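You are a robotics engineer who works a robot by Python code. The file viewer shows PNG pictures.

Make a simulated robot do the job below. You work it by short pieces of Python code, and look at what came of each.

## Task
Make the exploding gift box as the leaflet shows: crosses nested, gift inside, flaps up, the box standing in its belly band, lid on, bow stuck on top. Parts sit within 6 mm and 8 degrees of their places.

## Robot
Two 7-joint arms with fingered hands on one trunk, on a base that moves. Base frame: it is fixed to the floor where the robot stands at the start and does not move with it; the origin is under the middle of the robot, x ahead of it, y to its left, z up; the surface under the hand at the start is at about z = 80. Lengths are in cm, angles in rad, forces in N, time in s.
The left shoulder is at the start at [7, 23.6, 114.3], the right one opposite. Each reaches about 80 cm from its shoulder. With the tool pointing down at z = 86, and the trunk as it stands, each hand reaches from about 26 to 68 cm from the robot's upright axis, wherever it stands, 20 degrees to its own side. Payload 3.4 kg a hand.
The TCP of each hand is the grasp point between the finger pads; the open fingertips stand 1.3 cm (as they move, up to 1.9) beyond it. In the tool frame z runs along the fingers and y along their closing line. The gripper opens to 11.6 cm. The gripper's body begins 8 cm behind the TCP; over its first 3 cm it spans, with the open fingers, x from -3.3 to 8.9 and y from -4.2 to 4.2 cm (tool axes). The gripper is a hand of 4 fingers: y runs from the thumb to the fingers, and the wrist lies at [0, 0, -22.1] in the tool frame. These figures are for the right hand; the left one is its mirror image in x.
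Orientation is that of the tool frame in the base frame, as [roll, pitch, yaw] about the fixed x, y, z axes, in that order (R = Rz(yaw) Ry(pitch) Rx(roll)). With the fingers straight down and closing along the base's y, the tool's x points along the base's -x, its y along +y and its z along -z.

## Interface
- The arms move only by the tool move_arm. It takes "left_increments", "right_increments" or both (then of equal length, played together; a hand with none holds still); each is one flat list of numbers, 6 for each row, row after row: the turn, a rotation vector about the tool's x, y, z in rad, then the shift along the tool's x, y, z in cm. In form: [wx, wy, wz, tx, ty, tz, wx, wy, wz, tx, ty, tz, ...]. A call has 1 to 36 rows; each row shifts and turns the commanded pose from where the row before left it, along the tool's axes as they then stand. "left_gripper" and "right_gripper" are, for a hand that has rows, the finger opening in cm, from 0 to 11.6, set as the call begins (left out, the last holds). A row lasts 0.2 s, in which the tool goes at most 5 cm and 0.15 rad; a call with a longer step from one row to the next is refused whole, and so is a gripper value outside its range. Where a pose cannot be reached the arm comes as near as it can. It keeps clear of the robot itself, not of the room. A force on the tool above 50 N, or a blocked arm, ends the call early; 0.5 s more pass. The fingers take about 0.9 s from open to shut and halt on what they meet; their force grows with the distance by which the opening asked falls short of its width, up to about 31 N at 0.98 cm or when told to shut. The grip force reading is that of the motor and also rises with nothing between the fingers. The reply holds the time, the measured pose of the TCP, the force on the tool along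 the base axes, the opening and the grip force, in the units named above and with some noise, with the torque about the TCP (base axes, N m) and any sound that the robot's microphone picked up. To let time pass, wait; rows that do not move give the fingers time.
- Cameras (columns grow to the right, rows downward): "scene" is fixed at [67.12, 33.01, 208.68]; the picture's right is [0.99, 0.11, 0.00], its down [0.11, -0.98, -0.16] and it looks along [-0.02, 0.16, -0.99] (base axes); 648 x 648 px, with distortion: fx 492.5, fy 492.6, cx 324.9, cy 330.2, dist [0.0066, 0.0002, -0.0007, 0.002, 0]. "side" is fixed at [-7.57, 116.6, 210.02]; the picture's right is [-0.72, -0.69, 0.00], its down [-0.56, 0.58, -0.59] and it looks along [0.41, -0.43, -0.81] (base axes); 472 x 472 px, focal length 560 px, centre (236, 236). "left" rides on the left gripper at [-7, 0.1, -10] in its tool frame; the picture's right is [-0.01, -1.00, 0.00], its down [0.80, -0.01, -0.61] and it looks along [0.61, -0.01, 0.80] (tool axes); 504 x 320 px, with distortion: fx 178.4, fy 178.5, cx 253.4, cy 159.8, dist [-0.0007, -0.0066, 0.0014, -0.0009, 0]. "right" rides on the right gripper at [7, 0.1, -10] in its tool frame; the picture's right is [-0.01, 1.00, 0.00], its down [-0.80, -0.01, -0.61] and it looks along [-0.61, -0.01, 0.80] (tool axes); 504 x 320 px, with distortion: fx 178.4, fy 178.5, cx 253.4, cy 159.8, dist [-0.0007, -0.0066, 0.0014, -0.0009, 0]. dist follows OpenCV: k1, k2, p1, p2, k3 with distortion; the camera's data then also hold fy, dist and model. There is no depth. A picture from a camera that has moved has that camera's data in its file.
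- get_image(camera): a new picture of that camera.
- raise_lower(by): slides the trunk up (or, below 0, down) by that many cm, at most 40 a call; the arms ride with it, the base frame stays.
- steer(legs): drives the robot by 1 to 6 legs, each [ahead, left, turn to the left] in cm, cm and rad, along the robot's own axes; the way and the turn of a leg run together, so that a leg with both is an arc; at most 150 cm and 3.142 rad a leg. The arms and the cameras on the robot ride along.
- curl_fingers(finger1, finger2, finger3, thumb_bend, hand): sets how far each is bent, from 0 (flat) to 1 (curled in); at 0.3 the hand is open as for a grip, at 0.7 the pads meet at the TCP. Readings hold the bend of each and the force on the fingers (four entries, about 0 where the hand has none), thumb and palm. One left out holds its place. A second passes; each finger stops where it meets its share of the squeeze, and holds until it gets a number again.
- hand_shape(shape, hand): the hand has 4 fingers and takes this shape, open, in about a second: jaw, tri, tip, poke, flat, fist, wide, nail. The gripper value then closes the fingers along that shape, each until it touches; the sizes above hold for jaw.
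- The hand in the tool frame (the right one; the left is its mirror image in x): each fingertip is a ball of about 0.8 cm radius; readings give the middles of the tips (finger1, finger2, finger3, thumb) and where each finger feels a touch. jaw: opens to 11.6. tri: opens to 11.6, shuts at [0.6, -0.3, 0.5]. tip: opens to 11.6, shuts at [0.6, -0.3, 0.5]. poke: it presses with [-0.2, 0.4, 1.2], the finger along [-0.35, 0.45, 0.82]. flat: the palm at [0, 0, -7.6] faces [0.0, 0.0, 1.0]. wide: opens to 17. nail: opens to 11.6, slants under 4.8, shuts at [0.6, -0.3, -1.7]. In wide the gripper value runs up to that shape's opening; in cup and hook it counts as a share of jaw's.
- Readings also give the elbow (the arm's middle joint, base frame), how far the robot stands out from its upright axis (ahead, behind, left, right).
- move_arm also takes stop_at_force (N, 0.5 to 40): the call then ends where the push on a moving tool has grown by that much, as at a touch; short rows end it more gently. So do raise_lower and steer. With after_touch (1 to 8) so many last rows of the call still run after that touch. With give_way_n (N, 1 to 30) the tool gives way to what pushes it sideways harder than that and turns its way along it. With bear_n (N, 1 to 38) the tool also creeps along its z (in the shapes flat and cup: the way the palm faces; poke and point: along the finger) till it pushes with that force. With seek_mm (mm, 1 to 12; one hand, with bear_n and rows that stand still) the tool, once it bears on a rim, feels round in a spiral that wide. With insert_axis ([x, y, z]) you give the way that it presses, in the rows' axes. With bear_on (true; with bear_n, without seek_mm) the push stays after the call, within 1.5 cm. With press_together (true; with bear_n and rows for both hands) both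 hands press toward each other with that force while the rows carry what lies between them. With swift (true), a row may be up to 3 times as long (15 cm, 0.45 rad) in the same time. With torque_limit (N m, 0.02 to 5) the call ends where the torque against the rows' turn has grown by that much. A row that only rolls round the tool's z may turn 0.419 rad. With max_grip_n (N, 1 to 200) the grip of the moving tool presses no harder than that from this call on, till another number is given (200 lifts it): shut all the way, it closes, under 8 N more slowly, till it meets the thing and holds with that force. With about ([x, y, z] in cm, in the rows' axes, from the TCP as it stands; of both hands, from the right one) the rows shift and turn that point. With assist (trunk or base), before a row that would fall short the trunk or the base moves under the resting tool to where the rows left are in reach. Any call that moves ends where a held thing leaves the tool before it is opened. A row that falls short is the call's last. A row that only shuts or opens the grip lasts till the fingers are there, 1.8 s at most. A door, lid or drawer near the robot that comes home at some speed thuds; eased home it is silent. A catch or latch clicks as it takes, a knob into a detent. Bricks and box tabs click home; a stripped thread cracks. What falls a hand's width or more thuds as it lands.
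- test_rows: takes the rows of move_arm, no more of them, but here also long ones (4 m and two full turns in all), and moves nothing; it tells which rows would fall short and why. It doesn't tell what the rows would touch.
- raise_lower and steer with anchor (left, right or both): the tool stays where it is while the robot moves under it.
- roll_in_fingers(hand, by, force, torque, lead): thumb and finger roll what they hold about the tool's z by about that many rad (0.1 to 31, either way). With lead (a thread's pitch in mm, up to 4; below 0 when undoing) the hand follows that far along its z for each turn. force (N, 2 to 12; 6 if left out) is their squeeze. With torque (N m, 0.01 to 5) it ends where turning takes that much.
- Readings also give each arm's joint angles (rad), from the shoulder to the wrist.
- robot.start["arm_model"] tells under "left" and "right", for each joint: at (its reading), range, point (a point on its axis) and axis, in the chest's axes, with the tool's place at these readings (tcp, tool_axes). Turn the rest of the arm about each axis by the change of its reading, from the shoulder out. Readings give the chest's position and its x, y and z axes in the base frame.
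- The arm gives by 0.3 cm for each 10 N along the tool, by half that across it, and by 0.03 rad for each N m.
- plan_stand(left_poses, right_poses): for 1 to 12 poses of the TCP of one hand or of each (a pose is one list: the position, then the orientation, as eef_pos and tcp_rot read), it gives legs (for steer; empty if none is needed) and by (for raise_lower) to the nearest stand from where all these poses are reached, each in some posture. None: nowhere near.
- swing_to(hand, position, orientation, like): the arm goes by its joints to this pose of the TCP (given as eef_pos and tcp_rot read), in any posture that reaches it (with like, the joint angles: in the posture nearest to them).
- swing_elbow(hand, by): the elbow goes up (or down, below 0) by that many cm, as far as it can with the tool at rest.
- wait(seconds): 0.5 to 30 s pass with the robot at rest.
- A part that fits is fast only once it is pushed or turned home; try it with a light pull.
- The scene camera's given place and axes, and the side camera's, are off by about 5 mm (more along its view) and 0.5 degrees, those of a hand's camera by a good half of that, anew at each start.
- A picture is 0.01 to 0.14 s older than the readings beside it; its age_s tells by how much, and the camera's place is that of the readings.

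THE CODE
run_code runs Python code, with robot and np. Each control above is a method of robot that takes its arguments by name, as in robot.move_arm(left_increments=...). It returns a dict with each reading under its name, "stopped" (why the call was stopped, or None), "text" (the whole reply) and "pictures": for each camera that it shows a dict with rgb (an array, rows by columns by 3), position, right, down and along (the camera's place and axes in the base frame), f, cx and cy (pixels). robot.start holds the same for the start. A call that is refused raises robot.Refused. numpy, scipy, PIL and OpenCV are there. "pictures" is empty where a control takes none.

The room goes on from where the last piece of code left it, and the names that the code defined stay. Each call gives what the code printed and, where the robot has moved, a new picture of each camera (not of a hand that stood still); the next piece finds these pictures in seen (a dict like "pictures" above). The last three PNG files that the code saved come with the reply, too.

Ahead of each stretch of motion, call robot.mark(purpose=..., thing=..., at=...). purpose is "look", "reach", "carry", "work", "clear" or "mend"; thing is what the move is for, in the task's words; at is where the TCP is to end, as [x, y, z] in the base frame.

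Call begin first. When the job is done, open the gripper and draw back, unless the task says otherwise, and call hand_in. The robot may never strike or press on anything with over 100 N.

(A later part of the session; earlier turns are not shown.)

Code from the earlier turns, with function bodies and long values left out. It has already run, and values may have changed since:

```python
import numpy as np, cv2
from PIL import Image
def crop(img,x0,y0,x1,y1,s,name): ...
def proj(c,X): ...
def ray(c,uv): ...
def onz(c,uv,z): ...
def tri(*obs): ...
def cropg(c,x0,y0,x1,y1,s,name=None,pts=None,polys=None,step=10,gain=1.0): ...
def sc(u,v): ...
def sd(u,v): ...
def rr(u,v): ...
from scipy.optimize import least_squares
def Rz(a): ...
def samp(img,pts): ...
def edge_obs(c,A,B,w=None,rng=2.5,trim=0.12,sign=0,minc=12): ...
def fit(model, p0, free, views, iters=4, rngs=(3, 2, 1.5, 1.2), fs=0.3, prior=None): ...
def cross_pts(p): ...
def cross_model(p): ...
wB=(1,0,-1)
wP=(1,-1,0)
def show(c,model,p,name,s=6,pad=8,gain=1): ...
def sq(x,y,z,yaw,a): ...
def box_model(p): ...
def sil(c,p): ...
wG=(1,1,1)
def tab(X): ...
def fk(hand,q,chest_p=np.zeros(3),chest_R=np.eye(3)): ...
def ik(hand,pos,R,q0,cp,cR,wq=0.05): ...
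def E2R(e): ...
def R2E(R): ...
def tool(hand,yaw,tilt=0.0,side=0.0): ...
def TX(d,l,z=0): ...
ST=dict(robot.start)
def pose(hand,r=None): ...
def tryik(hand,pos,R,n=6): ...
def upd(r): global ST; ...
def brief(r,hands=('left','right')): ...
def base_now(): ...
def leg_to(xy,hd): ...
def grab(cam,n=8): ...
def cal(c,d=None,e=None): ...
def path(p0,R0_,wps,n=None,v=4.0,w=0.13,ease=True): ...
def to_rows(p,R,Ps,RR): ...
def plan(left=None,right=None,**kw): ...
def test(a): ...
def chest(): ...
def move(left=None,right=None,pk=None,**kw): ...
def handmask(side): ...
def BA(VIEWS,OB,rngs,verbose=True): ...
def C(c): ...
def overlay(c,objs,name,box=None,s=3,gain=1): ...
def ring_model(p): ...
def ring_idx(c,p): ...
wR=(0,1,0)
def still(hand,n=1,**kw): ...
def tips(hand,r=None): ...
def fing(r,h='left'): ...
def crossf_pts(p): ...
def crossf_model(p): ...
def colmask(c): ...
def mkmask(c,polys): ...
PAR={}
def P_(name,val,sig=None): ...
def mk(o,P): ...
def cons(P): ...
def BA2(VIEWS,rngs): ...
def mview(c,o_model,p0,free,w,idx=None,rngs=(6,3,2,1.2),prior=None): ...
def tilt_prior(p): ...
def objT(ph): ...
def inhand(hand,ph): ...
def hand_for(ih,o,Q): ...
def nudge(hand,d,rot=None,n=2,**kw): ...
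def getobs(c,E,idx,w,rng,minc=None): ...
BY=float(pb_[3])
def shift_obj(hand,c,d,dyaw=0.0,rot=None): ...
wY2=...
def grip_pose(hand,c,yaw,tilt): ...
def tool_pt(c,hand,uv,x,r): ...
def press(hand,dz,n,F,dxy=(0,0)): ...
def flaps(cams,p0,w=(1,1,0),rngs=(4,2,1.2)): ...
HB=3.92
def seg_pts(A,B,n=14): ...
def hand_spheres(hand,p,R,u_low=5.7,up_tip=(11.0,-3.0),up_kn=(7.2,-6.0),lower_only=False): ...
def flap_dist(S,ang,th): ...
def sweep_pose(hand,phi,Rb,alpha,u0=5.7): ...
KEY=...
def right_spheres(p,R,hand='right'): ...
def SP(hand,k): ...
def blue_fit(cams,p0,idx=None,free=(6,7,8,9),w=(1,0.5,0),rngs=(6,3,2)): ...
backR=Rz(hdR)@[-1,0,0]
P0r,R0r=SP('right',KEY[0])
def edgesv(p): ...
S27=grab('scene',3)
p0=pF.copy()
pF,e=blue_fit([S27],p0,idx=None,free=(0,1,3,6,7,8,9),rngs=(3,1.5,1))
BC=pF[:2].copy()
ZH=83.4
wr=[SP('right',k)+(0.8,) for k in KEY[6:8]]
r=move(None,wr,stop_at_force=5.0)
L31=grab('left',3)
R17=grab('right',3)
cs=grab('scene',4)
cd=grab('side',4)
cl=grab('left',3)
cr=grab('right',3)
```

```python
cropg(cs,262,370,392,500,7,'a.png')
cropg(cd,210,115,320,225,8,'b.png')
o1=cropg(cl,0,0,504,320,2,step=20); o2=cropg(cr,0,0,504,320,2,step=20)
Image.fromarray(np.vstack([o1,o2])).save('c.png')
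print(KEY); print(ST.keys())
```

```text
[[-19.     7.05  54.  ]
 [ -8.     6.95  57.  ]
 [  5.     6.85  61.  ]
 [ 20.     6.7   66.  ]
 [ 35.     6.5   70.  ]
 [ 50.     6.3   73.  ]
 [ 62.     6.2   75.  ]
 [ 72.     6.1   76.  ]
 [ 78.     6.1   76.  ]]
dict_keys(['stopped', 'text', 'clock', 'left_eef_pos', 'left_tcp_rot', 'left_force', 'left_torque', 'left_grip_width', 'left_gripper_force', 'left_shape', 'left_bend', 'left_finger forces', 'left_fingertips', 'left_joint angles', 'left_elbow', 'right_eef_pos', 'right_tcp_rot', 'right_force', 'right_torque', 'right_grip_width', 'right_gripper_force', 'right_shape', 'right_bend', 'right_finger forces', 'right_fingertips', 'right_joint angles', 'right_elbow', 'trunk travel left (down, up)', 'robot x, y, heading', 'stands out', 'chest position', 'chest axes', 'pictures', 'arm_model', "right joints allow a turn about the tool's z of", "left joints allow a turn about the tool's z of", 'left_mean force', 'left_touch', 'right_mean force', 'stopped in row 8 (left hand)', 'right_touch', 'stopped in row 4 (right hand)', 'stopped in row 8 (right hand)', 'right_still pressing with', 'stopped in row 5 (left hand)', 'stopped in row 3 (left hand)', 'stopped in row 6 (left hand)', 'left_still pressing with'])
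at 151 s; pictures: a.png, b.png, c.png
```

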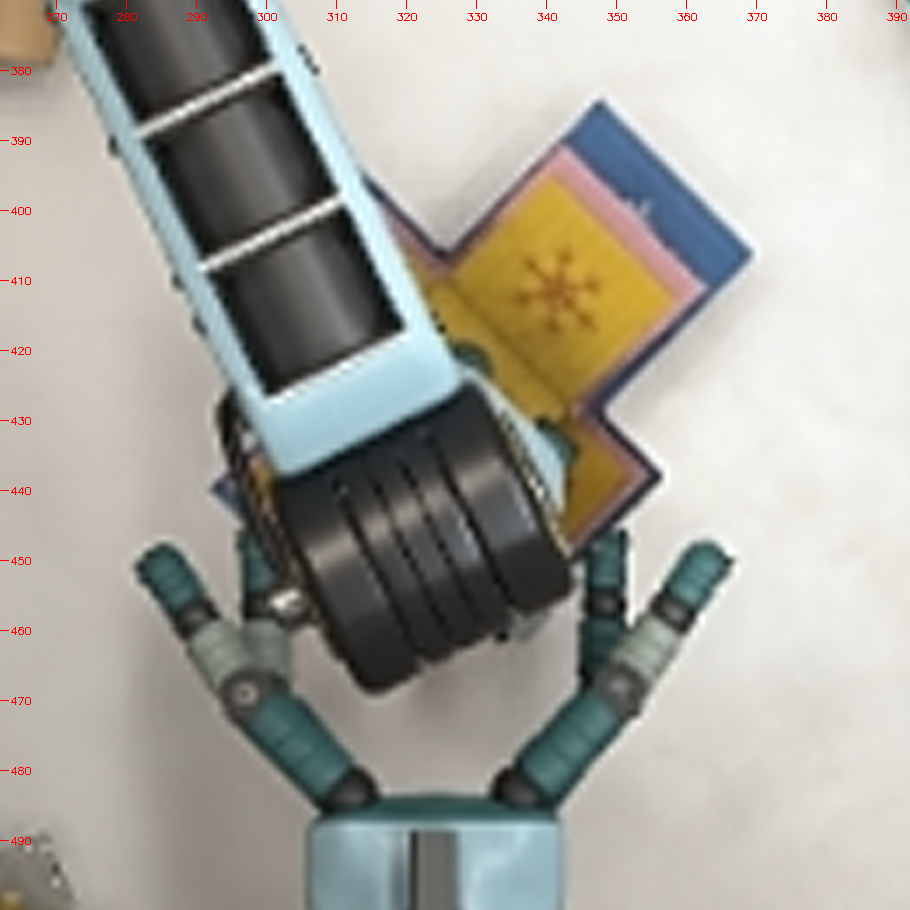

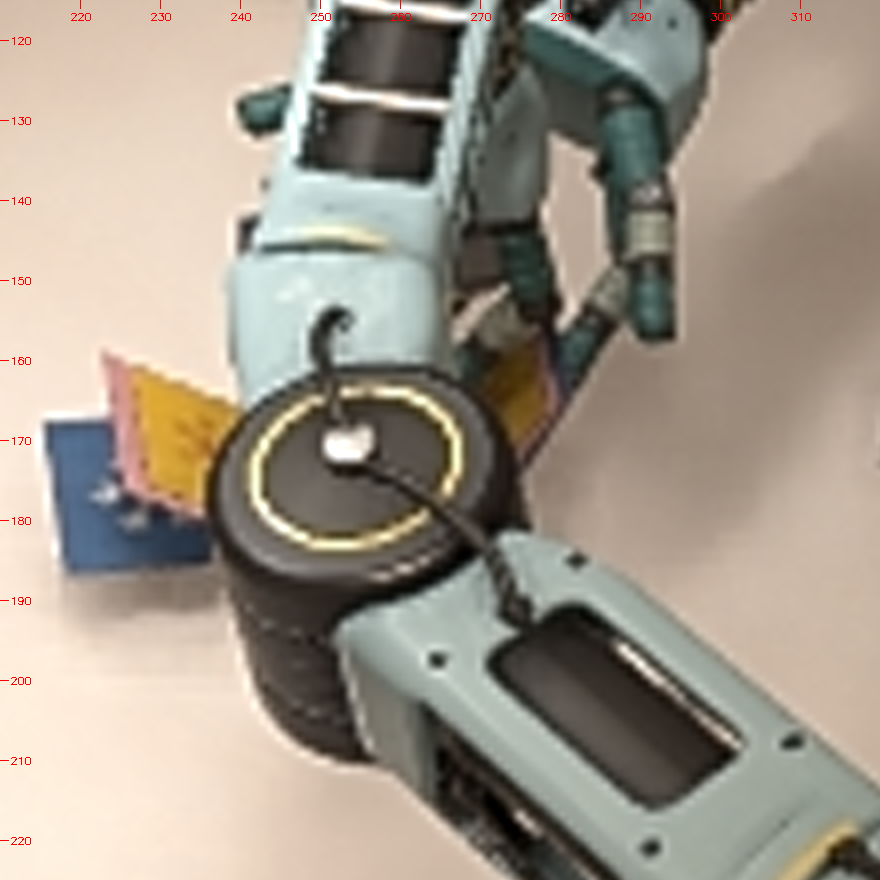

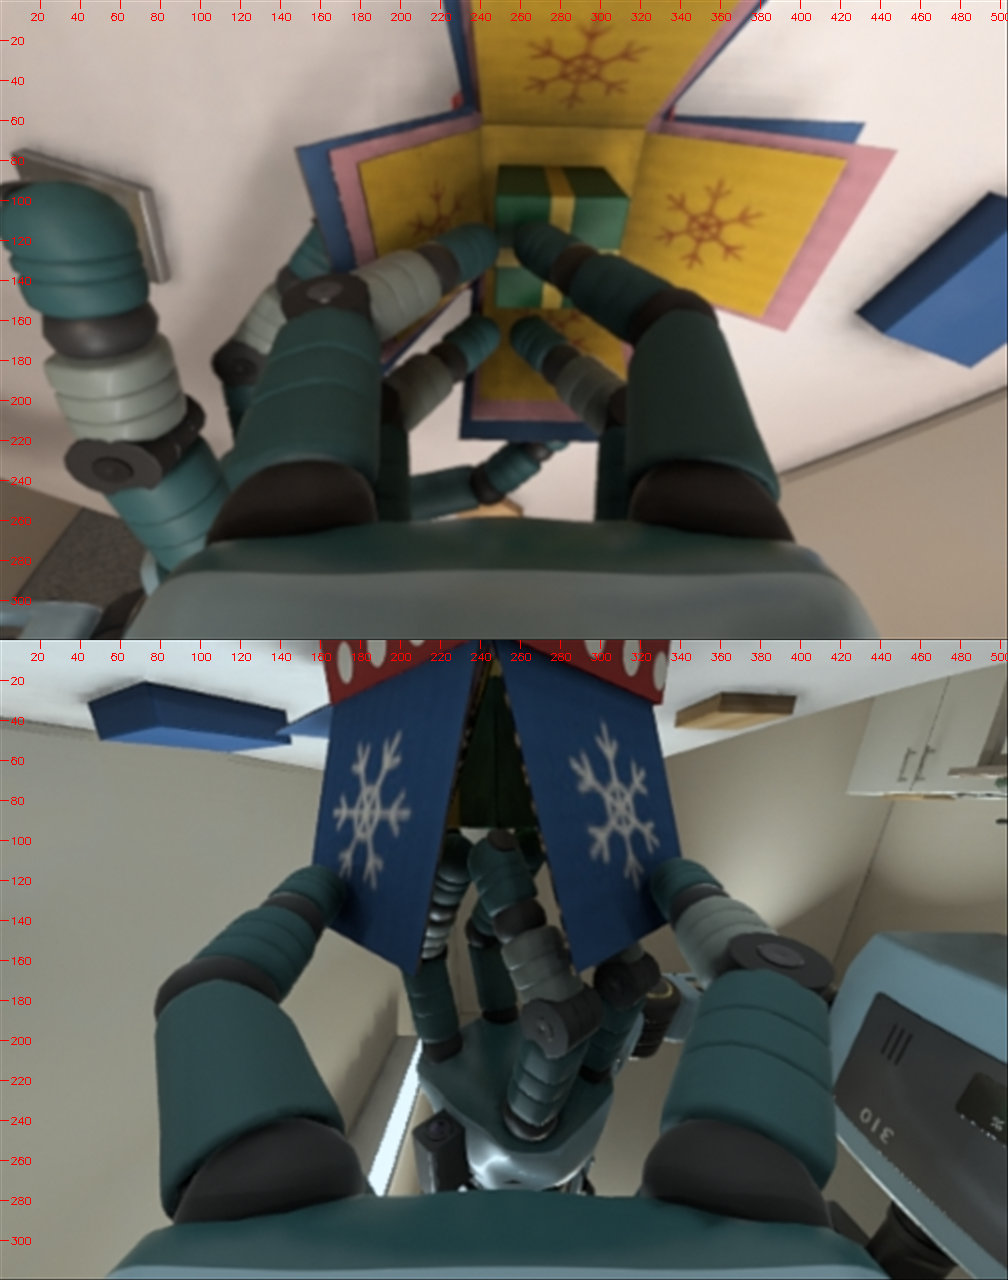

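```python
print(PAR); print(wB,wY2,wP,wR,wG,BY,BC,HB,ZH)
a=cropg(cl,130,0,330,130,5,step=10,gain=1.4)
b=cropg(cl,300,0,500,130,5,step=10,gain=1.4)
Image.fromarray(np.vstack([a,b])).save('a.png')
cropg(cr,130,0,370,180,5,'b.png',gain=1.8)
```

```text
{'blue': [array([53.105, 61.218, 80.151,  0.205]), None], 'blue_d': [array([ 3.853, 11.755]), None], 'blue_f': [array([-0.002,  0.004,  0.004, -0.001]), (array([0., 0., 0., 0.]), array([0.03, 0.03, 0.03, 0.03]))], 'yellow': [array([48.945, 42.414, 81.293,  0.014]), None], 'yellow_d': [array([3.09 , 9.595]), None], 'yellow_f': [array([-0.002,  0.001,  0.011, -0.   ]), (array([0., 0., 0., 0.]), array([0.03, 0.03, 0.03, 0.03]))], 'pink': [array([92.458,  5.046, 81.355,  0.024]), None], 'pink_d': [array([ 3.5  , 10.708]), None], 'pink_f': [array([-0.007, -0.001,  0.001, -0.002]), (array([0., 0., 0., 0.]), array([0.03, 0.03, 0.03, 0.03]))], 'blue2': [array([42.98 , 64.629, 80.161,  0.154]), None], 'blue2_f': [array([-0.004,  0.002,  0.032, -0.004]), (array([0., 0., 0., 0.]), array([0.03, 0.03, 0.03, 0.03]))], 'lid': [array([87.64 , 46.702, 82.311,  0.582,  4.28 ,  2.218]), None], 'gift': [array([84.214, 30.768, 84.022,  0.141,  2.153,  3.922]), None], 'band': [array([80.047, 65.822, 83.47 , -0.108]), None], 'band2': [array([67.358, 26.501, 83.473, -0.664]), None], 'band_d': [array([4.176, 3.388, 0.056]), None], 'zt': [array([80.091]), (array([80.07]), array([0.05]))], 'cal_scene': [array([ 0.257, -0.021,  0.273,  0.002, -0.004, -0.001]), (array([0., 0., 0., 0., 0., 0.]), array([0.5  , 0.5  , 0.8  , 0.009, 0.009, 0.009]))], 'cal_side': [array([ 0.011,  0.049, -0.637, -0.004,  0.001, -0.006]), (array([0., 0., 0., 0., 0., 0.]), array([0.5  , 0.5  , 0.8  , 0.009, 0.009, 0.009]))], 'cal_left': [array([ 0.037,  0.041, -0.063, -0.004,  0.004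, -0.005]), (array([0., 0., 0., 0., 0., 0.]), array([0.275, 0.275, 0.44 , 0.005, 0.005, 0.005]))], 'cal_right': [array([ 0.158, -0.048,  0.425, -0.   ,  0.   ,  0.002]), (array([0., 0., 0., 0., 0., 0.]), array([0.275, 0.275, 0.44 , 0.005, 0.005, 0.005]))], 'e2': [array([ 0.019, -0.011, -0.039,  0.001,  0.001,  0.001]), (array([0., 0., 0., 0., 0., 0.]), array([0.05 , 0.05 , 0.05 , 0.002, 0.002, 0.002]))], 'e3': [array([-0.006, -0.005,  0.027,  0.   , -0.   , -0.001]), (array([0., 0., 0., 0., 0., 0.]), array([0.05 , 0.05 , 0.05 , 0.002, 0.002, 0.002]))], 'e4': [array([-0.007,  0.015,  0.018, -0.001, -0.001,  0.001]), (array([0., 0., 0., 0., 0., 0.]), array([0.05 , 0.05 , 0.05 , 0.002, 0.002, 0.002]))], 'e5': [array([ 0.011,  0.016, -0.011, -0.   ,  0.001, -0.001]), (array([0., 0., 0., 0., 0., 0.]), array([0.05 , 0.05 , 0.05 , 0.002, 0.002, 0.002]))], 'e6': [array([ 0.017,  0.026, -0.04 , -0.   ,  0.001, -0.   ]), (array([0., 0., 0., 0., 0., 0.]), array([0.05 , 0.05 , 0.05 , 0.002, 0.002, 0.002]))], 'e7': [array([-0.047, -0.032, -0.068,  0.001, -0.001, -0.002]), (array([0., 0., 0., 0., 0., 0.]), array([0.05 , 0.05 , 0.05 , 0.002, 0.002, 0.002]))], 'e8': [array([ 0.05 , -0.045, -0.021,  0.001,  0.001,  0.   ]), (array([0., 0., 0., 0., 0., 0.]), array([0.05 , 0.05 , 0.05 , 0.002, 0.002, 0.002]))], 'e9': [array([-0.009, -0.006, -0.013, -0.001, -0.   , -0.   ]), (array([0., 0., 0., 0., 0., 0.]), array([0.05 , 0.05 , 0.05 , 0.002, 0.002, 0.002]))], 'e10': [array([-0.013,  0.03 ,  0.032, -0.001, -0.   ,  0.001]), (array([0., 0., 0., 0., 0., 0.]), array([0.05 , 0.05 , 0.05 , 0.002, 0.002, 0.002]))], 'e11': [array([-0.005,  0.012,  0.121, -0.   , -0.   ,  0.   ]), (array([0., 0., 0., 0., 0., 0.]), array([0.05 , 0.05 , 0.05 , 0.002, 0.002, 0.002]))]}
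(1, 0, -1) (0, 1, -1) (1, -1, 0) (0, 1, 0) (1, 1, 1) -0.6625862556697341 [67.334 27.106] 3.92 83.4
at 151 s; pictures: a.png, b.png
```

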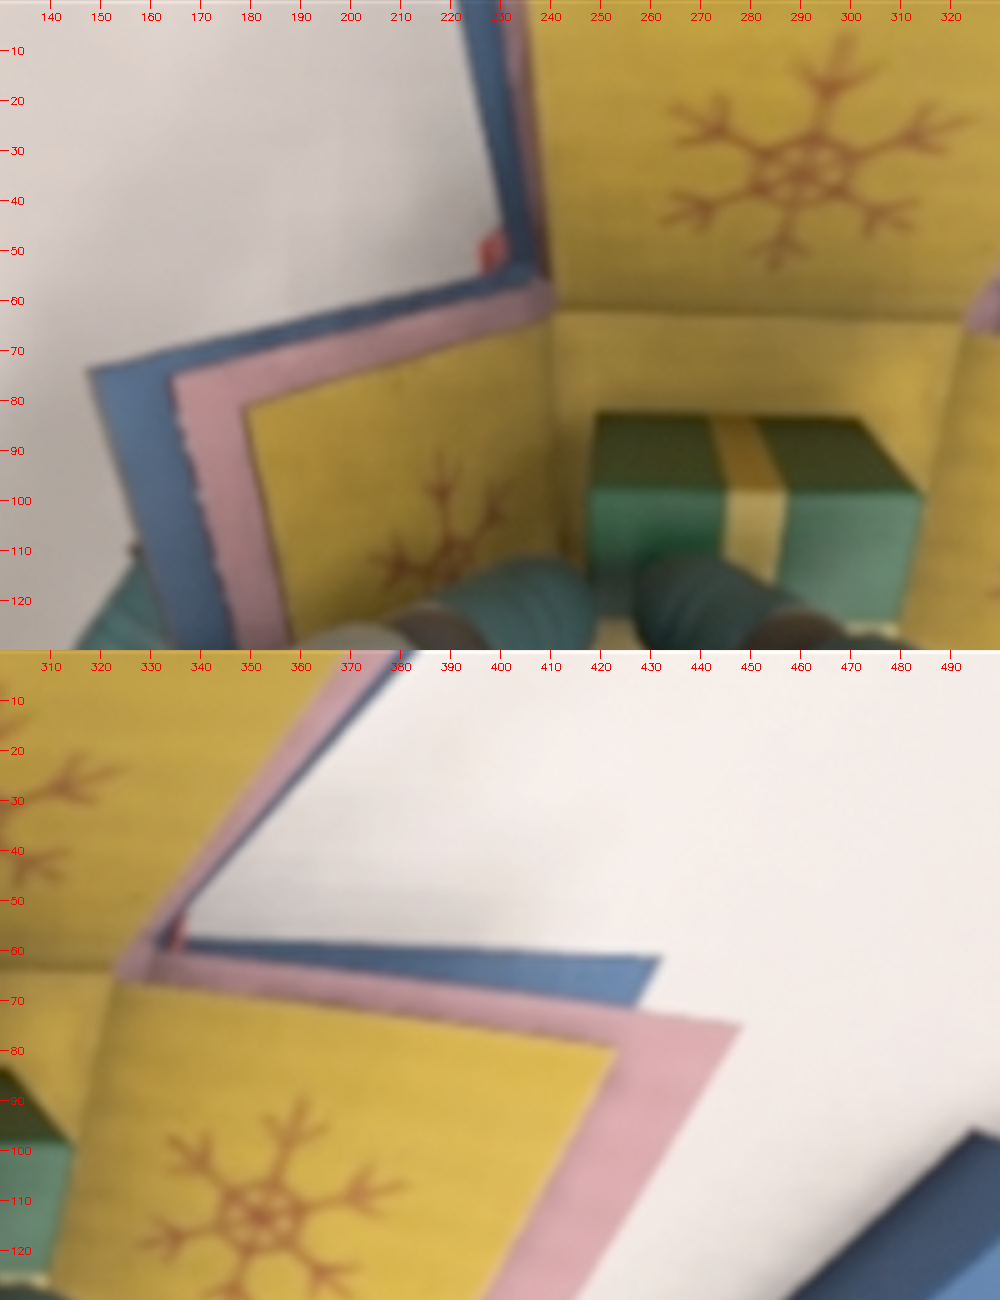

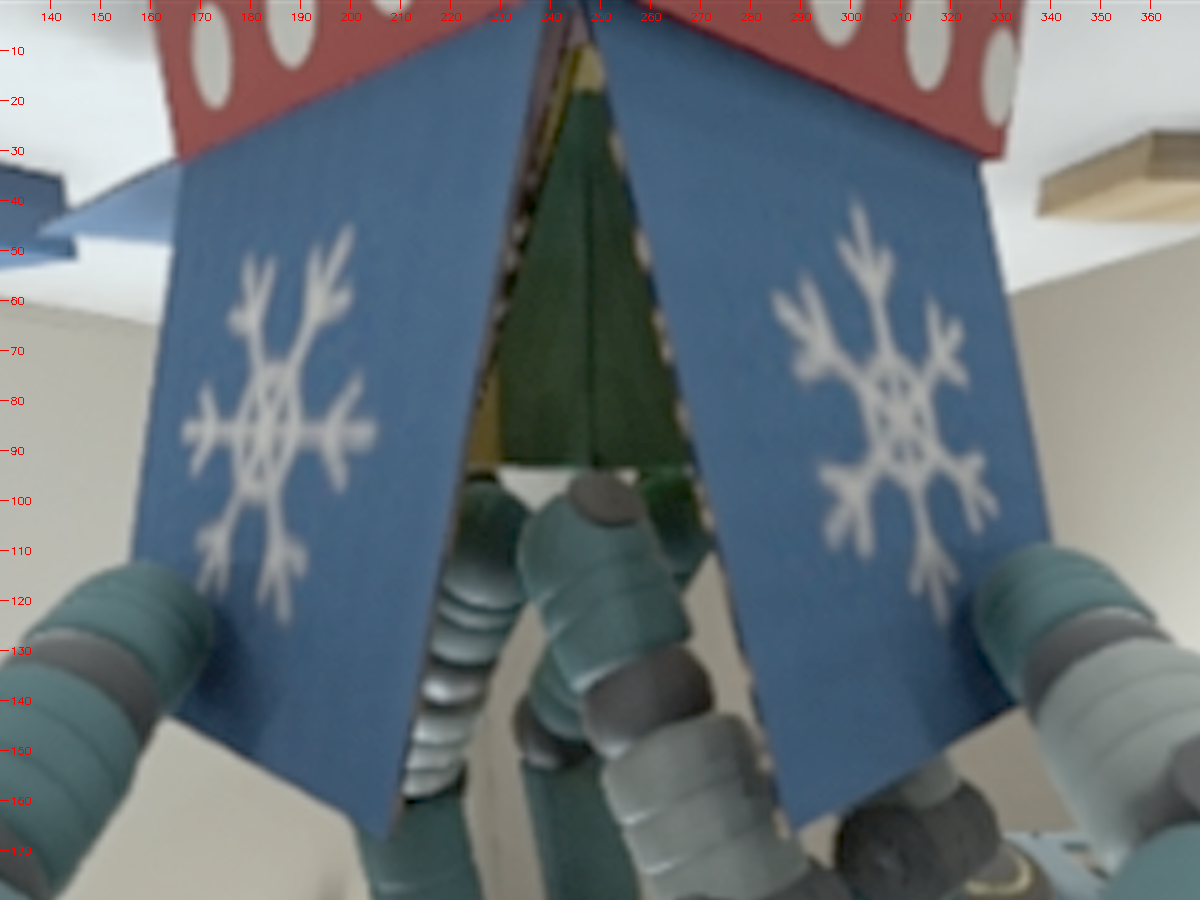

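```python
Ls,Ld,Ll,Lr=C(cs),C(cd),C(cl),C(cr)
def fitpts(model,obs,p0,free,prior=None):
    p=np.array(p0,float); free=list(free)
    def res(q):
        pp=p.copy(); pp[free]=q; P=model(pp)
        r=[proj(c,P[i])[0]-np.array(uv) for c,i,uv in obs]
        if prior: r.append(np.array(prior(pp)))
        return np.concatenate(r)
    s=least_squares(res,p[free]); p[free]=s.x
    return p,np.round(res(s.x),1)
obsB=[(Ll,(3,1),(147.3,73.6)),(Ll,(1,2),(432.3,61.2)),(Lr,(0,1),(207.5,168)),(Lr,(3,2),(288,165.5)),(Lr,(1,1),(137.5,47)),
 (Ls,(1,2),(347.7,384.3)),(Ls,(1,1),(369.6,406.1)),(Ls,(0,2),(356.6,438.3)),(Ls,(3,1),(292,440)),(Ld,(1,1),(215.4,167.6)),(Ld,(1,2),(218.1,186.6))]
pB,r=fitpts(crossf_pts,obsB,[67.3,28.5,83.2,BY,3.85,11.76,1.2,0,0.8,1.2,0,0],[0,1,2,3,6,7,9,10,11],prior=lambda p:[p[10]/0.1,p[11]/0.1])
print(np.round(pB,3),np.degrees(pB[6:10]),r)
print(tri((Ll,(432.3,61.2)),(Ls,(347.7,384.3)),(Ld,(218.1,186.6))))
print(tri((Lr,(137.5,47)),(Ls,(369.6,406.1)),(Ld,(215.4,167.6))))
print('band corners',onz(Lr,[(165.5,32),(330.5,31.7)],83.48))
print('gift top',onz(Ll,[(247.5,97.5),(314.5,98.5)],87.4),onz(Ll,[(249,82.5),(302,83.5)],83.48))
print('yellow base',onz(Ll,[(240.5,62),(323,65)],83.48))
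overlay(cl,[(crossf_model,pB)],'a.png',(120,0,480,230),3)
overlay(cr,[(crossf_model,pB)],'b.png',(120,0,380,180),4)
```

```text
[67.633 29.022 83.453 -0.661  3.85  11.76   1.218 -0.02   0.8    1.206 -0.003 -0.035] [69.799 -1.164 45.837 69.075] [-0.   0.3 -0.1  0.5 -0.1  0.2  0.3 -0.2  0.6 -0.  -0.2 -0.2  0.1 -0.4 -0.1 -0.3  0.8 -1.3 -0.3  0.   0.2  0.4 -0.  -0.4]
(array([71.848, 40.652, 83.452]), [array([0.1, 1.2]), array([-0. , -0.1]), array([0.2, 0.2])])
(array([77.88 , 35.852, 83.631]), [array([ 0.2, -0.2]), array([-0., -0.]), array([-0. , -0.1])])
band corners [[73.504 30.491 83.48 ]
 [61.123 29.111 83.48 ]]
gift top [[64.413 28.251 87.4  ]
 [67.072 31.678 87.4  ]] [[64.467 28.237 83.48 ]
 [67.157 31.684 83.48 ]]
yellow base [[62.889 28.636 83.48 ]
 [66.911 33.643 83.48 ]]
at 151 s; pictures: a.png, b.png
```

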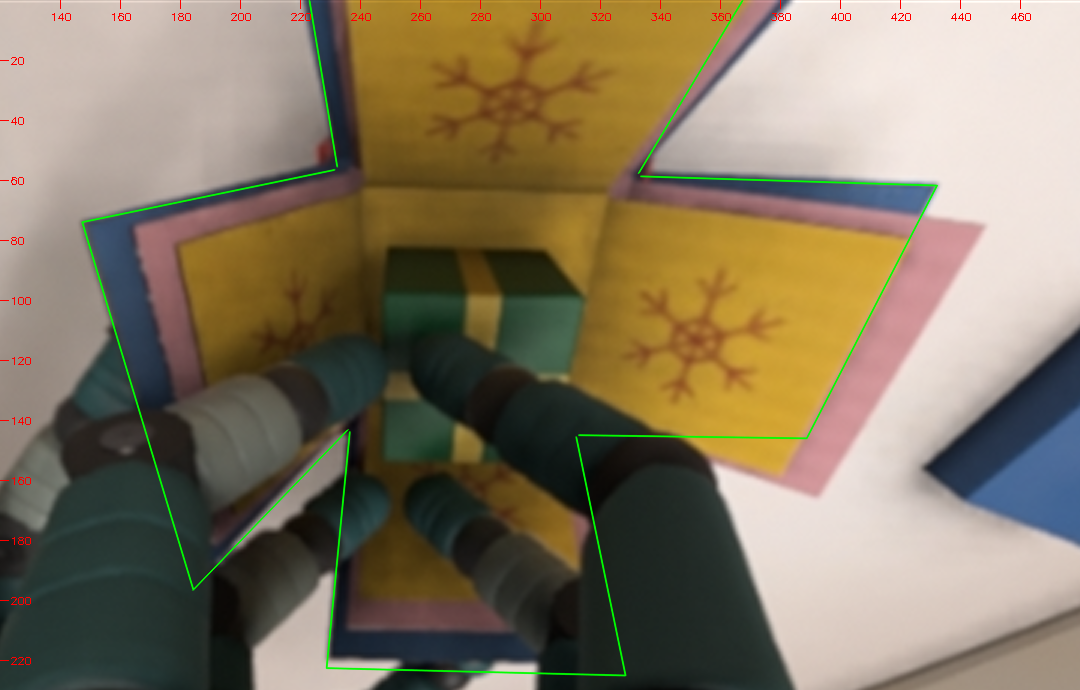

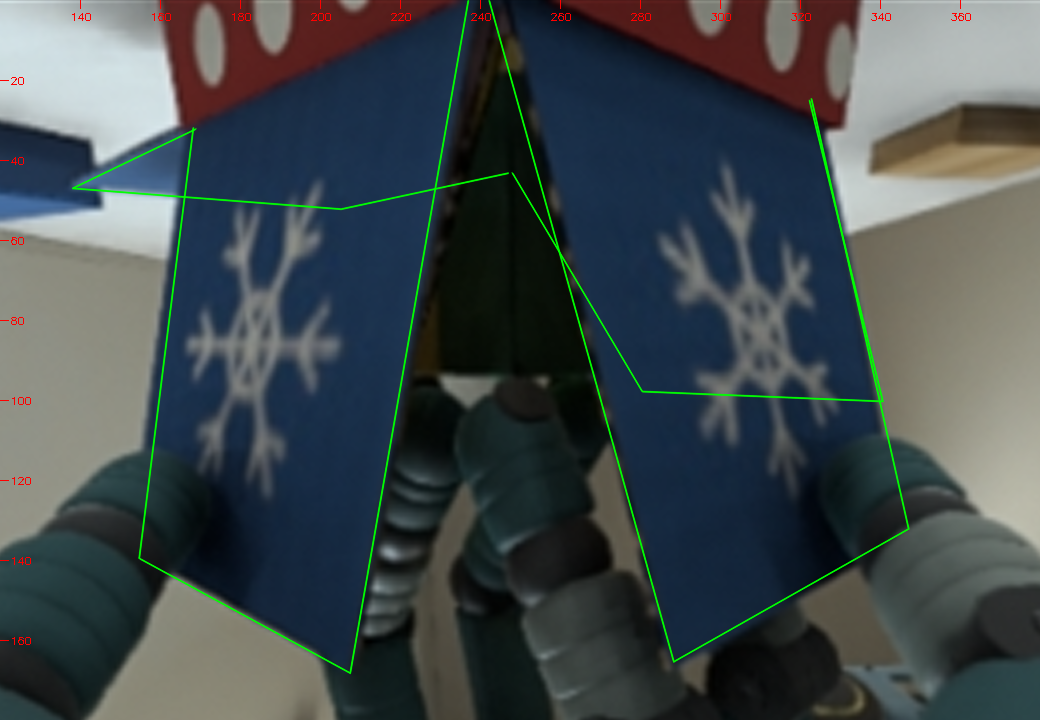

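```python
cl=grab('left',24); cr=grab('right',16); print(cl['pstd'],cl['rstd'])
a=cropg(cl,315,40,360,80,14,step=5,gain=1.3); b=cropg(cl,210,35,255,75,14,step=5,gain=1.3)
c=cropg(cr,135,10,180,55,14,step=5,gain=1.8); d=cropg(cr,305,10,350,55,14,step=5,gain=1.8)
Image.fromarray(np.vstack([np.hstack([b,a]),np.hstack([c,d])])).save('a.png')
cropg(cr,215,0,275,30,16,'b.png',step=5,gain=2.2)
```

```text
[0.    0.007 0.005] 0.00010769039986098885
at 154 s; pictures: a.png, b.png
```

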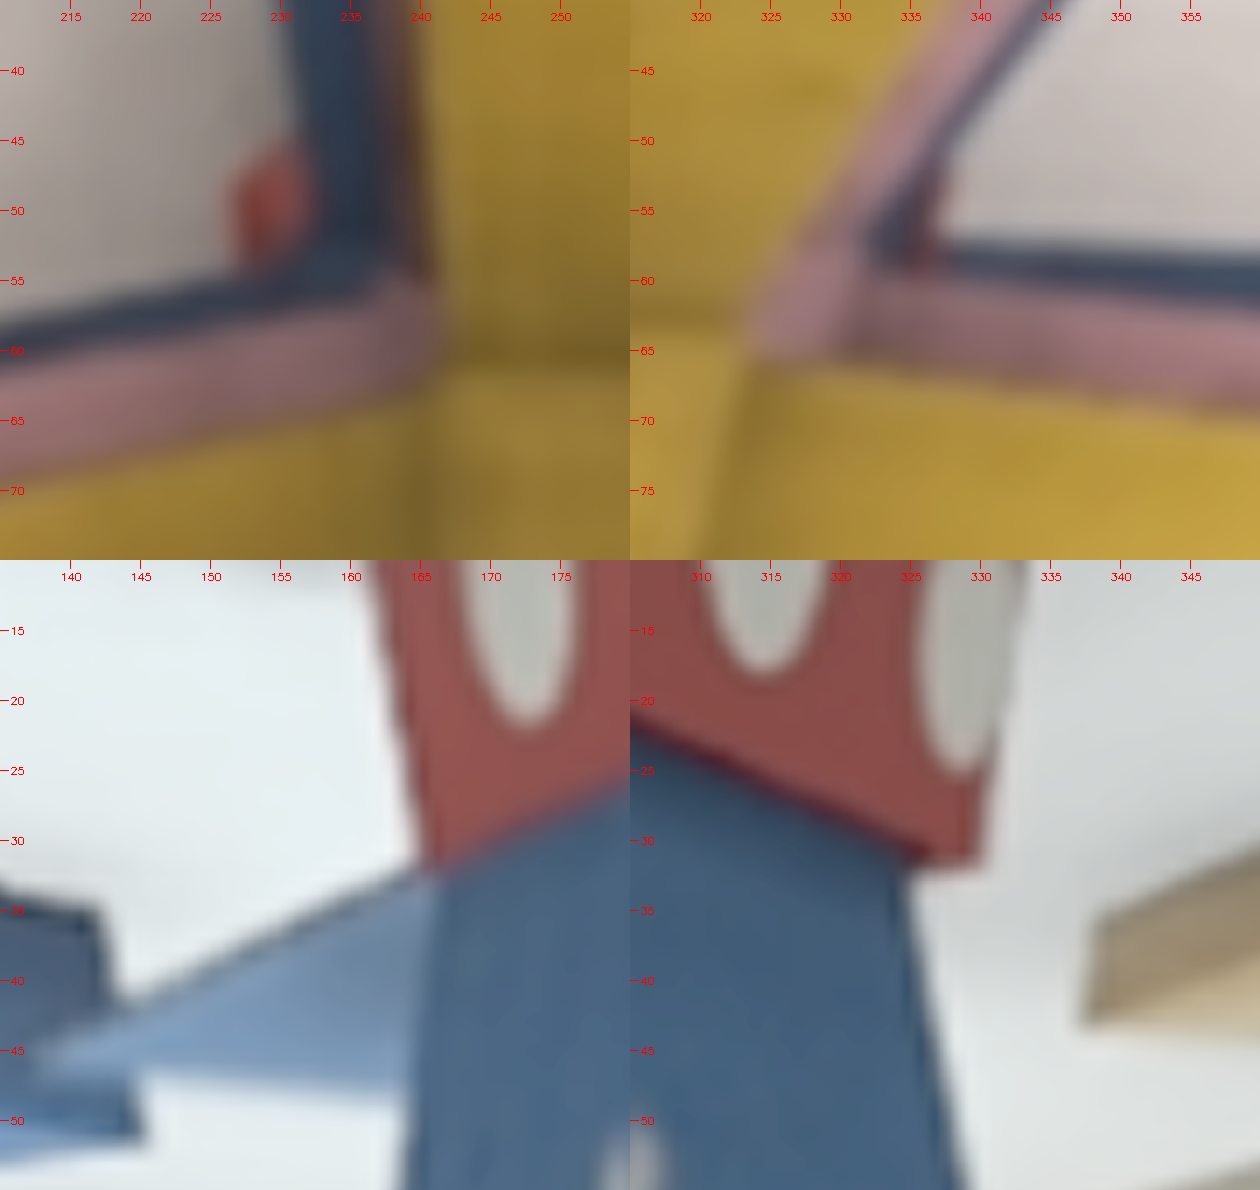

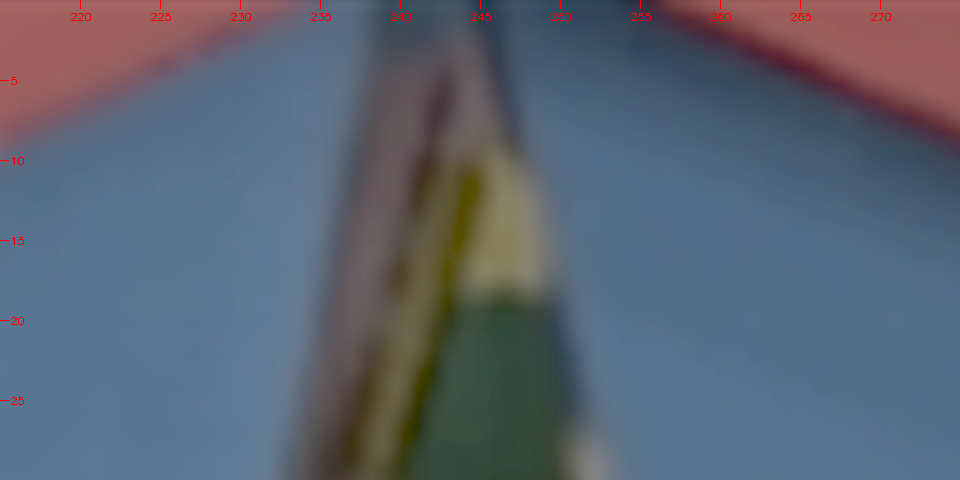

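```python
BC=np.array([67.55,29.0])
for k in KEY[::-1]: 
    p,R=SP('right',k); print(k,np.round(p,2))
print(pose('right')[0], tips('right'), tips('left'))
```

```text
[78.   6.1 76. ] [67.75 27.35 91.33]
[72.   6.1 76. ] [67.86 26.48 91.17]
[62.   6.2 75. ] [68.03 25.08 90.84]
[50.   6.3 73. ] [68.22 23.55 90.19]
[35.   6.5 70. ] [68.43 21.86 89.08]
[20.   6.7 66. ] [68.58 20.63 87.63]
[ 5.    6.85 61.  ] [68.65 20.06 85.9 ]
[-8.    6.95 57.  ] [68.65 20.11 84.3 ]
[-19.     7.05  54.  ] [68.6  20.51 82.94]
[67.78 24.67 91.19] [[61.997 23.862 89.226]
 [59.027 23.259 93.15 ]
 [76.572 25.515 93.237]
 [73.553 25.263 89.249]] [[65.08  26.975 88.404]
 [68.088 24.686 88.241]
 [69.31  26.143 88.276]
 [66.221 28.393 88.289]]
at 154 s; pictures: none, as the robot has not moved
```

```python
W=[SP('right',k)+(1.2,) for k in (KEY[5],KEY[4],KEY[3])]
robot.mark(purpose='mend',thing='right flaps of the crosses',at=[float(x) for x in W[-1][0]])
r=move(right=W); brief(r,['left']); fing(r,'right'); fing(r,'left'); print(r['text'][-600:])
cl=grab('left',4); cr=grab('right',4); cs=grab('scene',2)
o1=cropg(cl,0,0,504,320,2,step=20); o2=cropg(cr,0,0,504,320,2,step=20)
Image.fromarray(np.vstack([o1,o2])).save('c.png')
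```

```text
t 156.1 stopped None
right [68.58, 20.62, 87.69] [3.124, 1.158, -1.464] F [-0.4, -0.4, 0.8] w 10.0 gf 0.1 q [0.89, 0.955, -1.141, 1.393, -0.71, 1.136, -0.04]
t 156.1 stopped None
left [67.14, 26.7, 89.0] [3.139, 0.006, -0.661] F [-0.1, 0.5, 3.5] w 0.47 gf 0.2 q [1.428, -0.15, -1.456, 0.977, -1.761, 1.606, 1.902]
   [0.0, 0.1, 0.1, 0.0, 0.0, 0.0] [[1.88, 5.63, 0.44], [-1.88, 8.85, -0.77], [-1.87, -8.84, -0.75], [1.83, -5.7, 0.41]] None [0.36, 0.05, 0.05, 0.36]
   [0.1, 0.0, 0.1, 0.0, 3.8, 0.1] [[-1.88, 0.95, 0.4], [1.9, 0.91, 0.54], [1.97, -0.99, 0.5], [-1.82, -1.06, 0.38]] [None, None, None, [-1.85, -1.05, 1.29]] [0.69, 0.69, 0.69, 0.68]
6, 0.05, 0.05, 0.36]
right_finger forces: [0.0, 0.1, 0.1, 0.0, 0.0, 0.0]
right_fingertips: [[1.88, 5.63, 0.44], [-1.88, 8.85, -0.77], [-1.87, -8.84, -0.75], [1.83, -5.7, 0.41]]
right_joint angles: [0.89, 0.955, -1.141, 1.393, -0.71, 1.136, -0.04]
right_elbow: [44.0, -11.23, 104.04]
right joints allow a turn about the tool's z of: [3.665, -3.142]
trunk travel left (down, up): [-64.9, 29.1]
robot x, y, heading: [16.93, 30.14, 0.124]
stands out: [60.1, 26.3, 29.4, 51.5]
chest position: [17.27, 29.84, 114.2]
chest axes: [[0.9925, 0.1218, -0.0025], [-0.1218, 0.9925, 0.0014], [0.0027, -0.0011, 1.0]]
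at 156 s; pictures: scene, right, side, c.png
```

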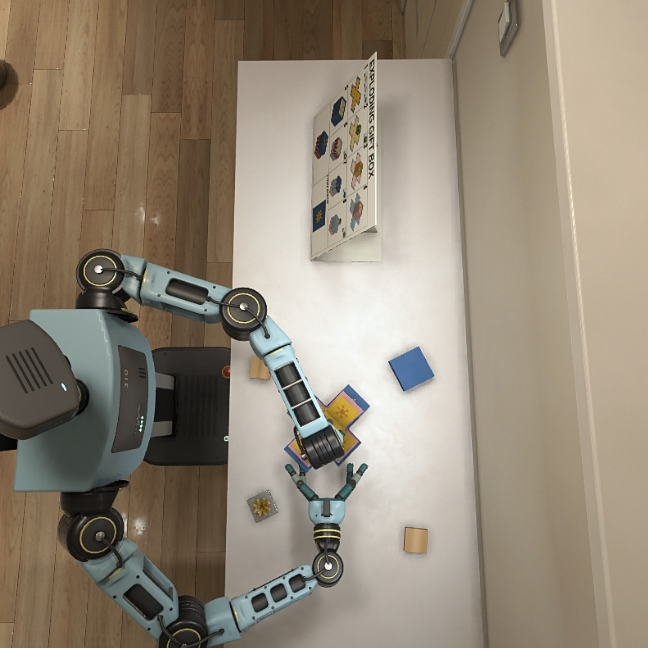

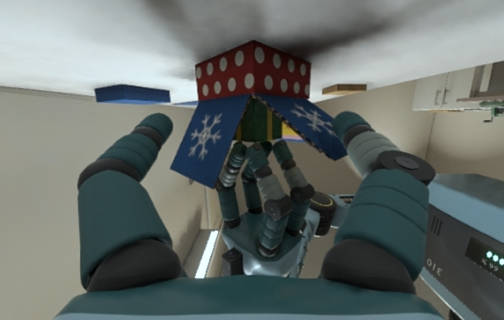

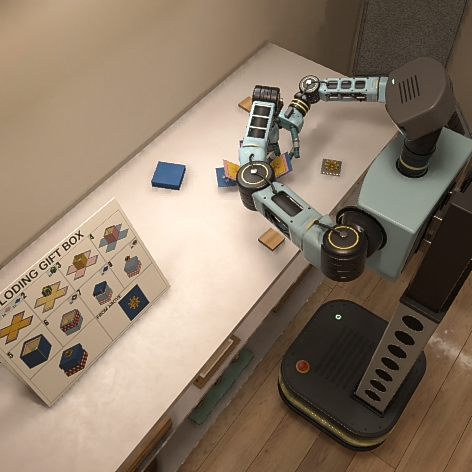

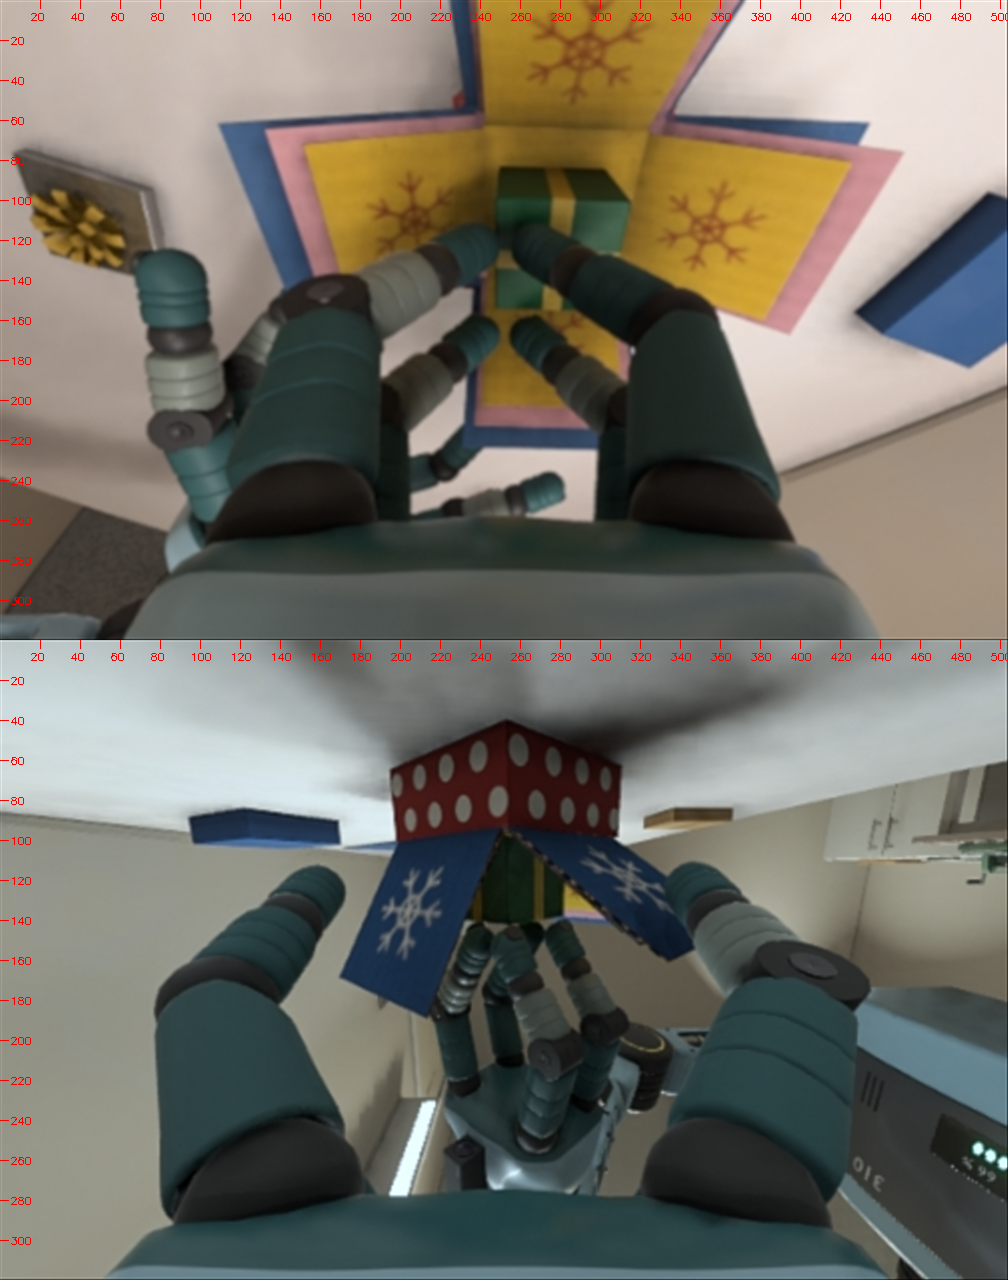

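```python
p,R=pose('left')
robot.mark(purpose='mend',thing='gift in the crosses',at=[float(x) for x in p+[0.1,0.9,2.0]])
r=move(left=[(p+[0,0,0.8],R,0.5),(p+[0.1,0.9,2.0],R,0.8)]); fing(r,'left')
cl=grab('left',10); cr=grab('right',10); cs=grab('scene',2)
o1=cropg(cl,0,0,504,320,2,step=20); o2=cropg(cr,0,0,504,320,2,step=20)
Image.fromarray(np.vstack([o1,o2])).save('c.png')
cropg(cr,150,30,370,190,5,'b.png',gain=1.6)
```

```text
t 158.0 stopped None
left [67.26, 27.52, 90.83] [3.138, 0.004, -0.661] F [0.6, -0.3, -0.2] w 0.37 gf 0.1 q [1.456, -0.11, -1.435, 1.03, -1.744, 1.637, 1.911]
   [0.0, 0.0, 0.1, 0.0, 0.0, 0.0] [[-1.88, 0.95, 0.4], [1.9, 0.91, 0.54], [1.97, -0.99, 0.5], [-1.79, -1.04, 0.56]] None [0.69, 0.69, 0.69, 0.69]
at 158 s; pictures: scene, left, side, c.png, b.png
```

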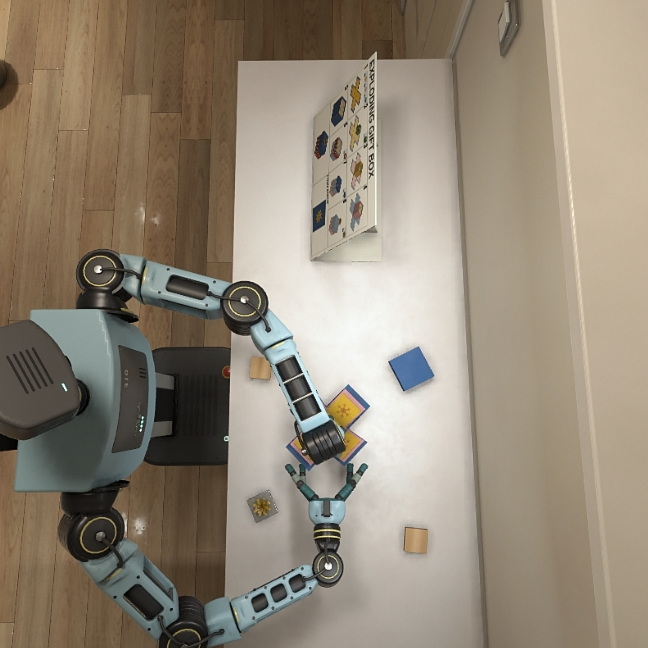

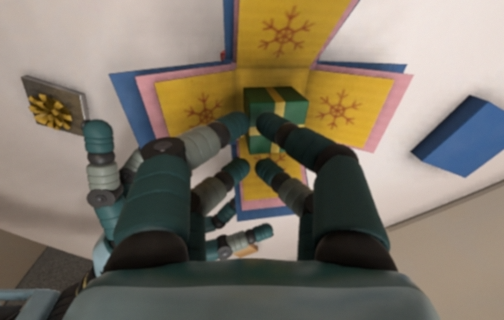

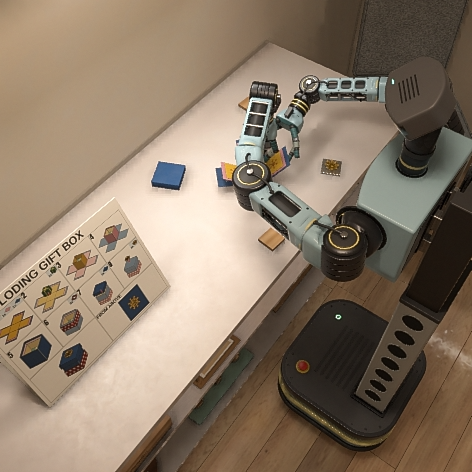

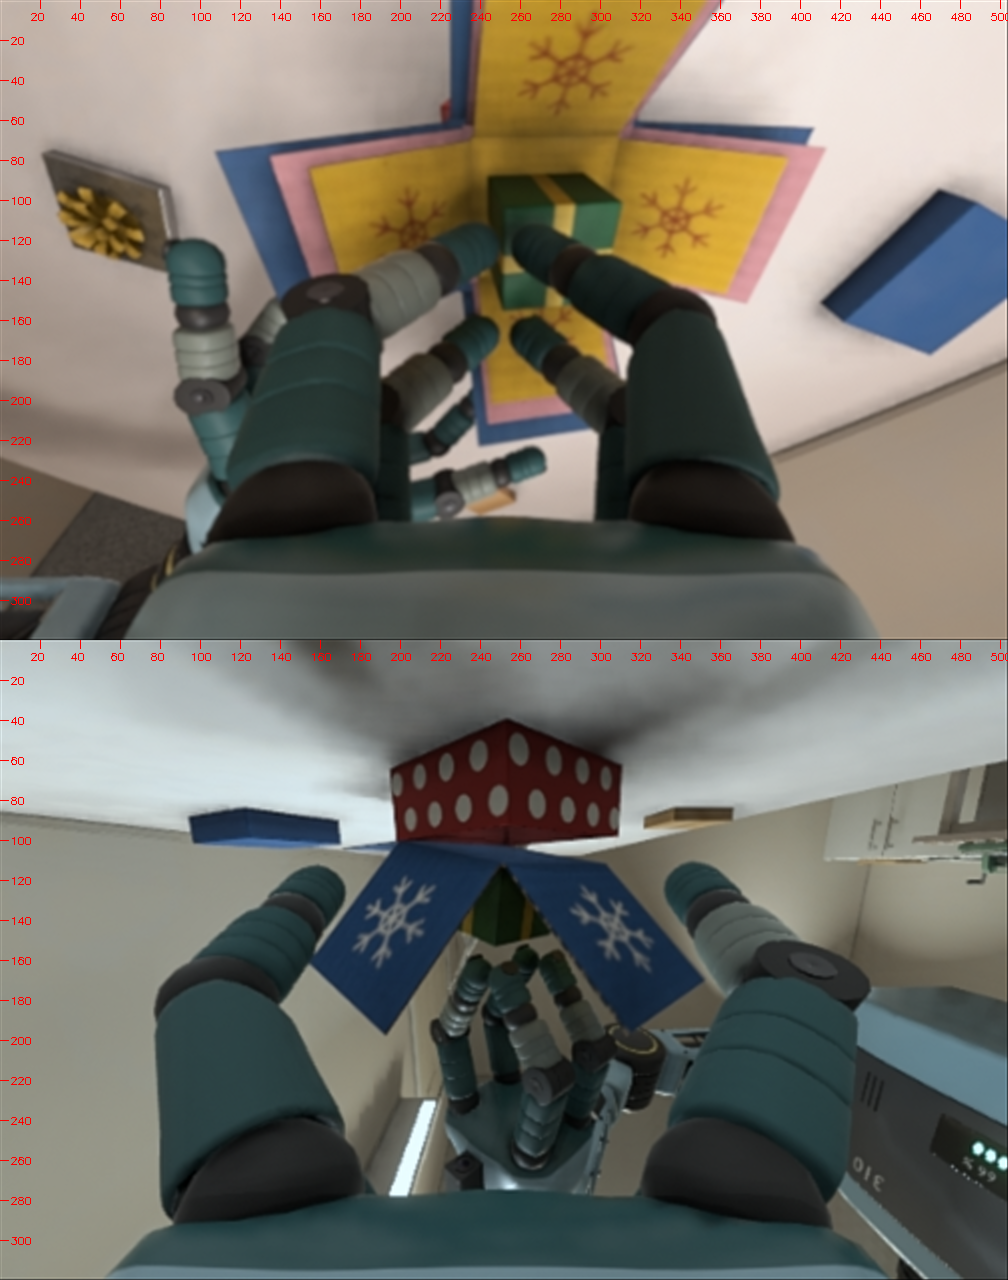

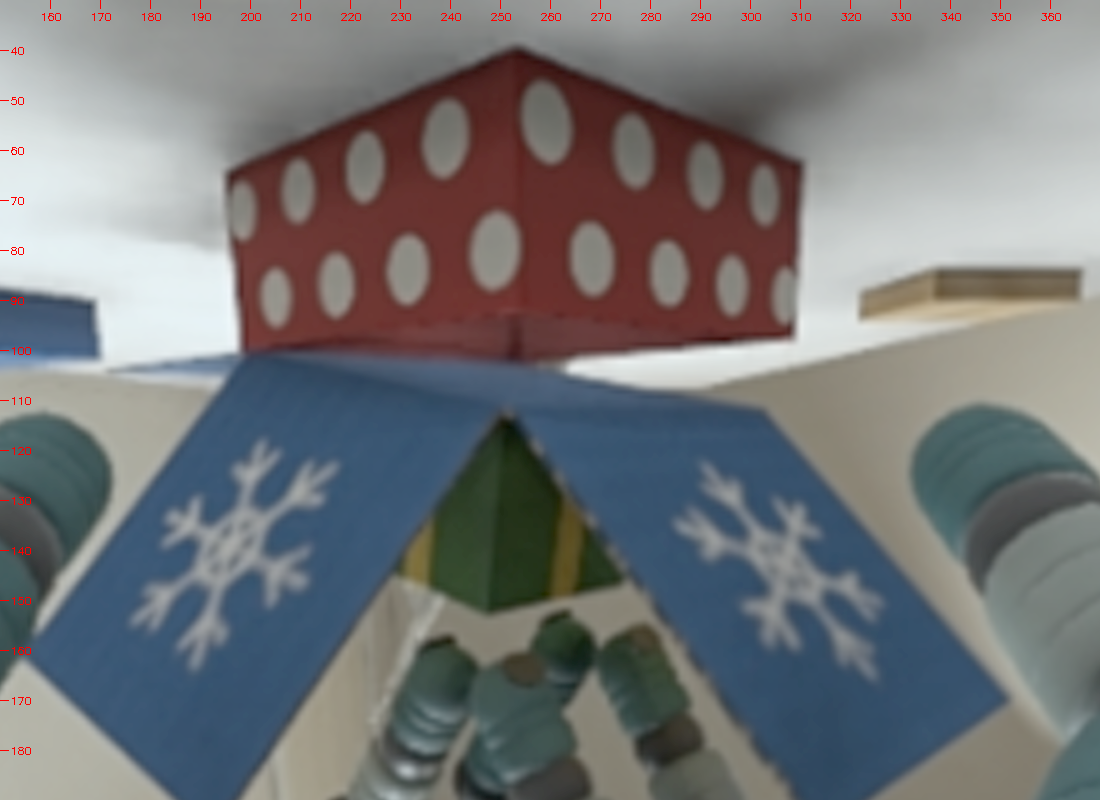

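```python
cl=grab('left',16); cr=grab('right',16); cs=grab('scene',6); cd=grab('side',6)
cropg(cl,90,0,430,240,4,'a.png',gain=1.2)
cropg(cr,150,80,370,210,6,'b.png',gain=1.8)
a=cropg(cs,275,370,385,480,6); b=cropg(cd,205,120,315,230,6)
Image.fromarray(np.hstack([a,b])).save('c.png')
```

```text
at 159 s; pictures: a.png, b.png, c.png
```

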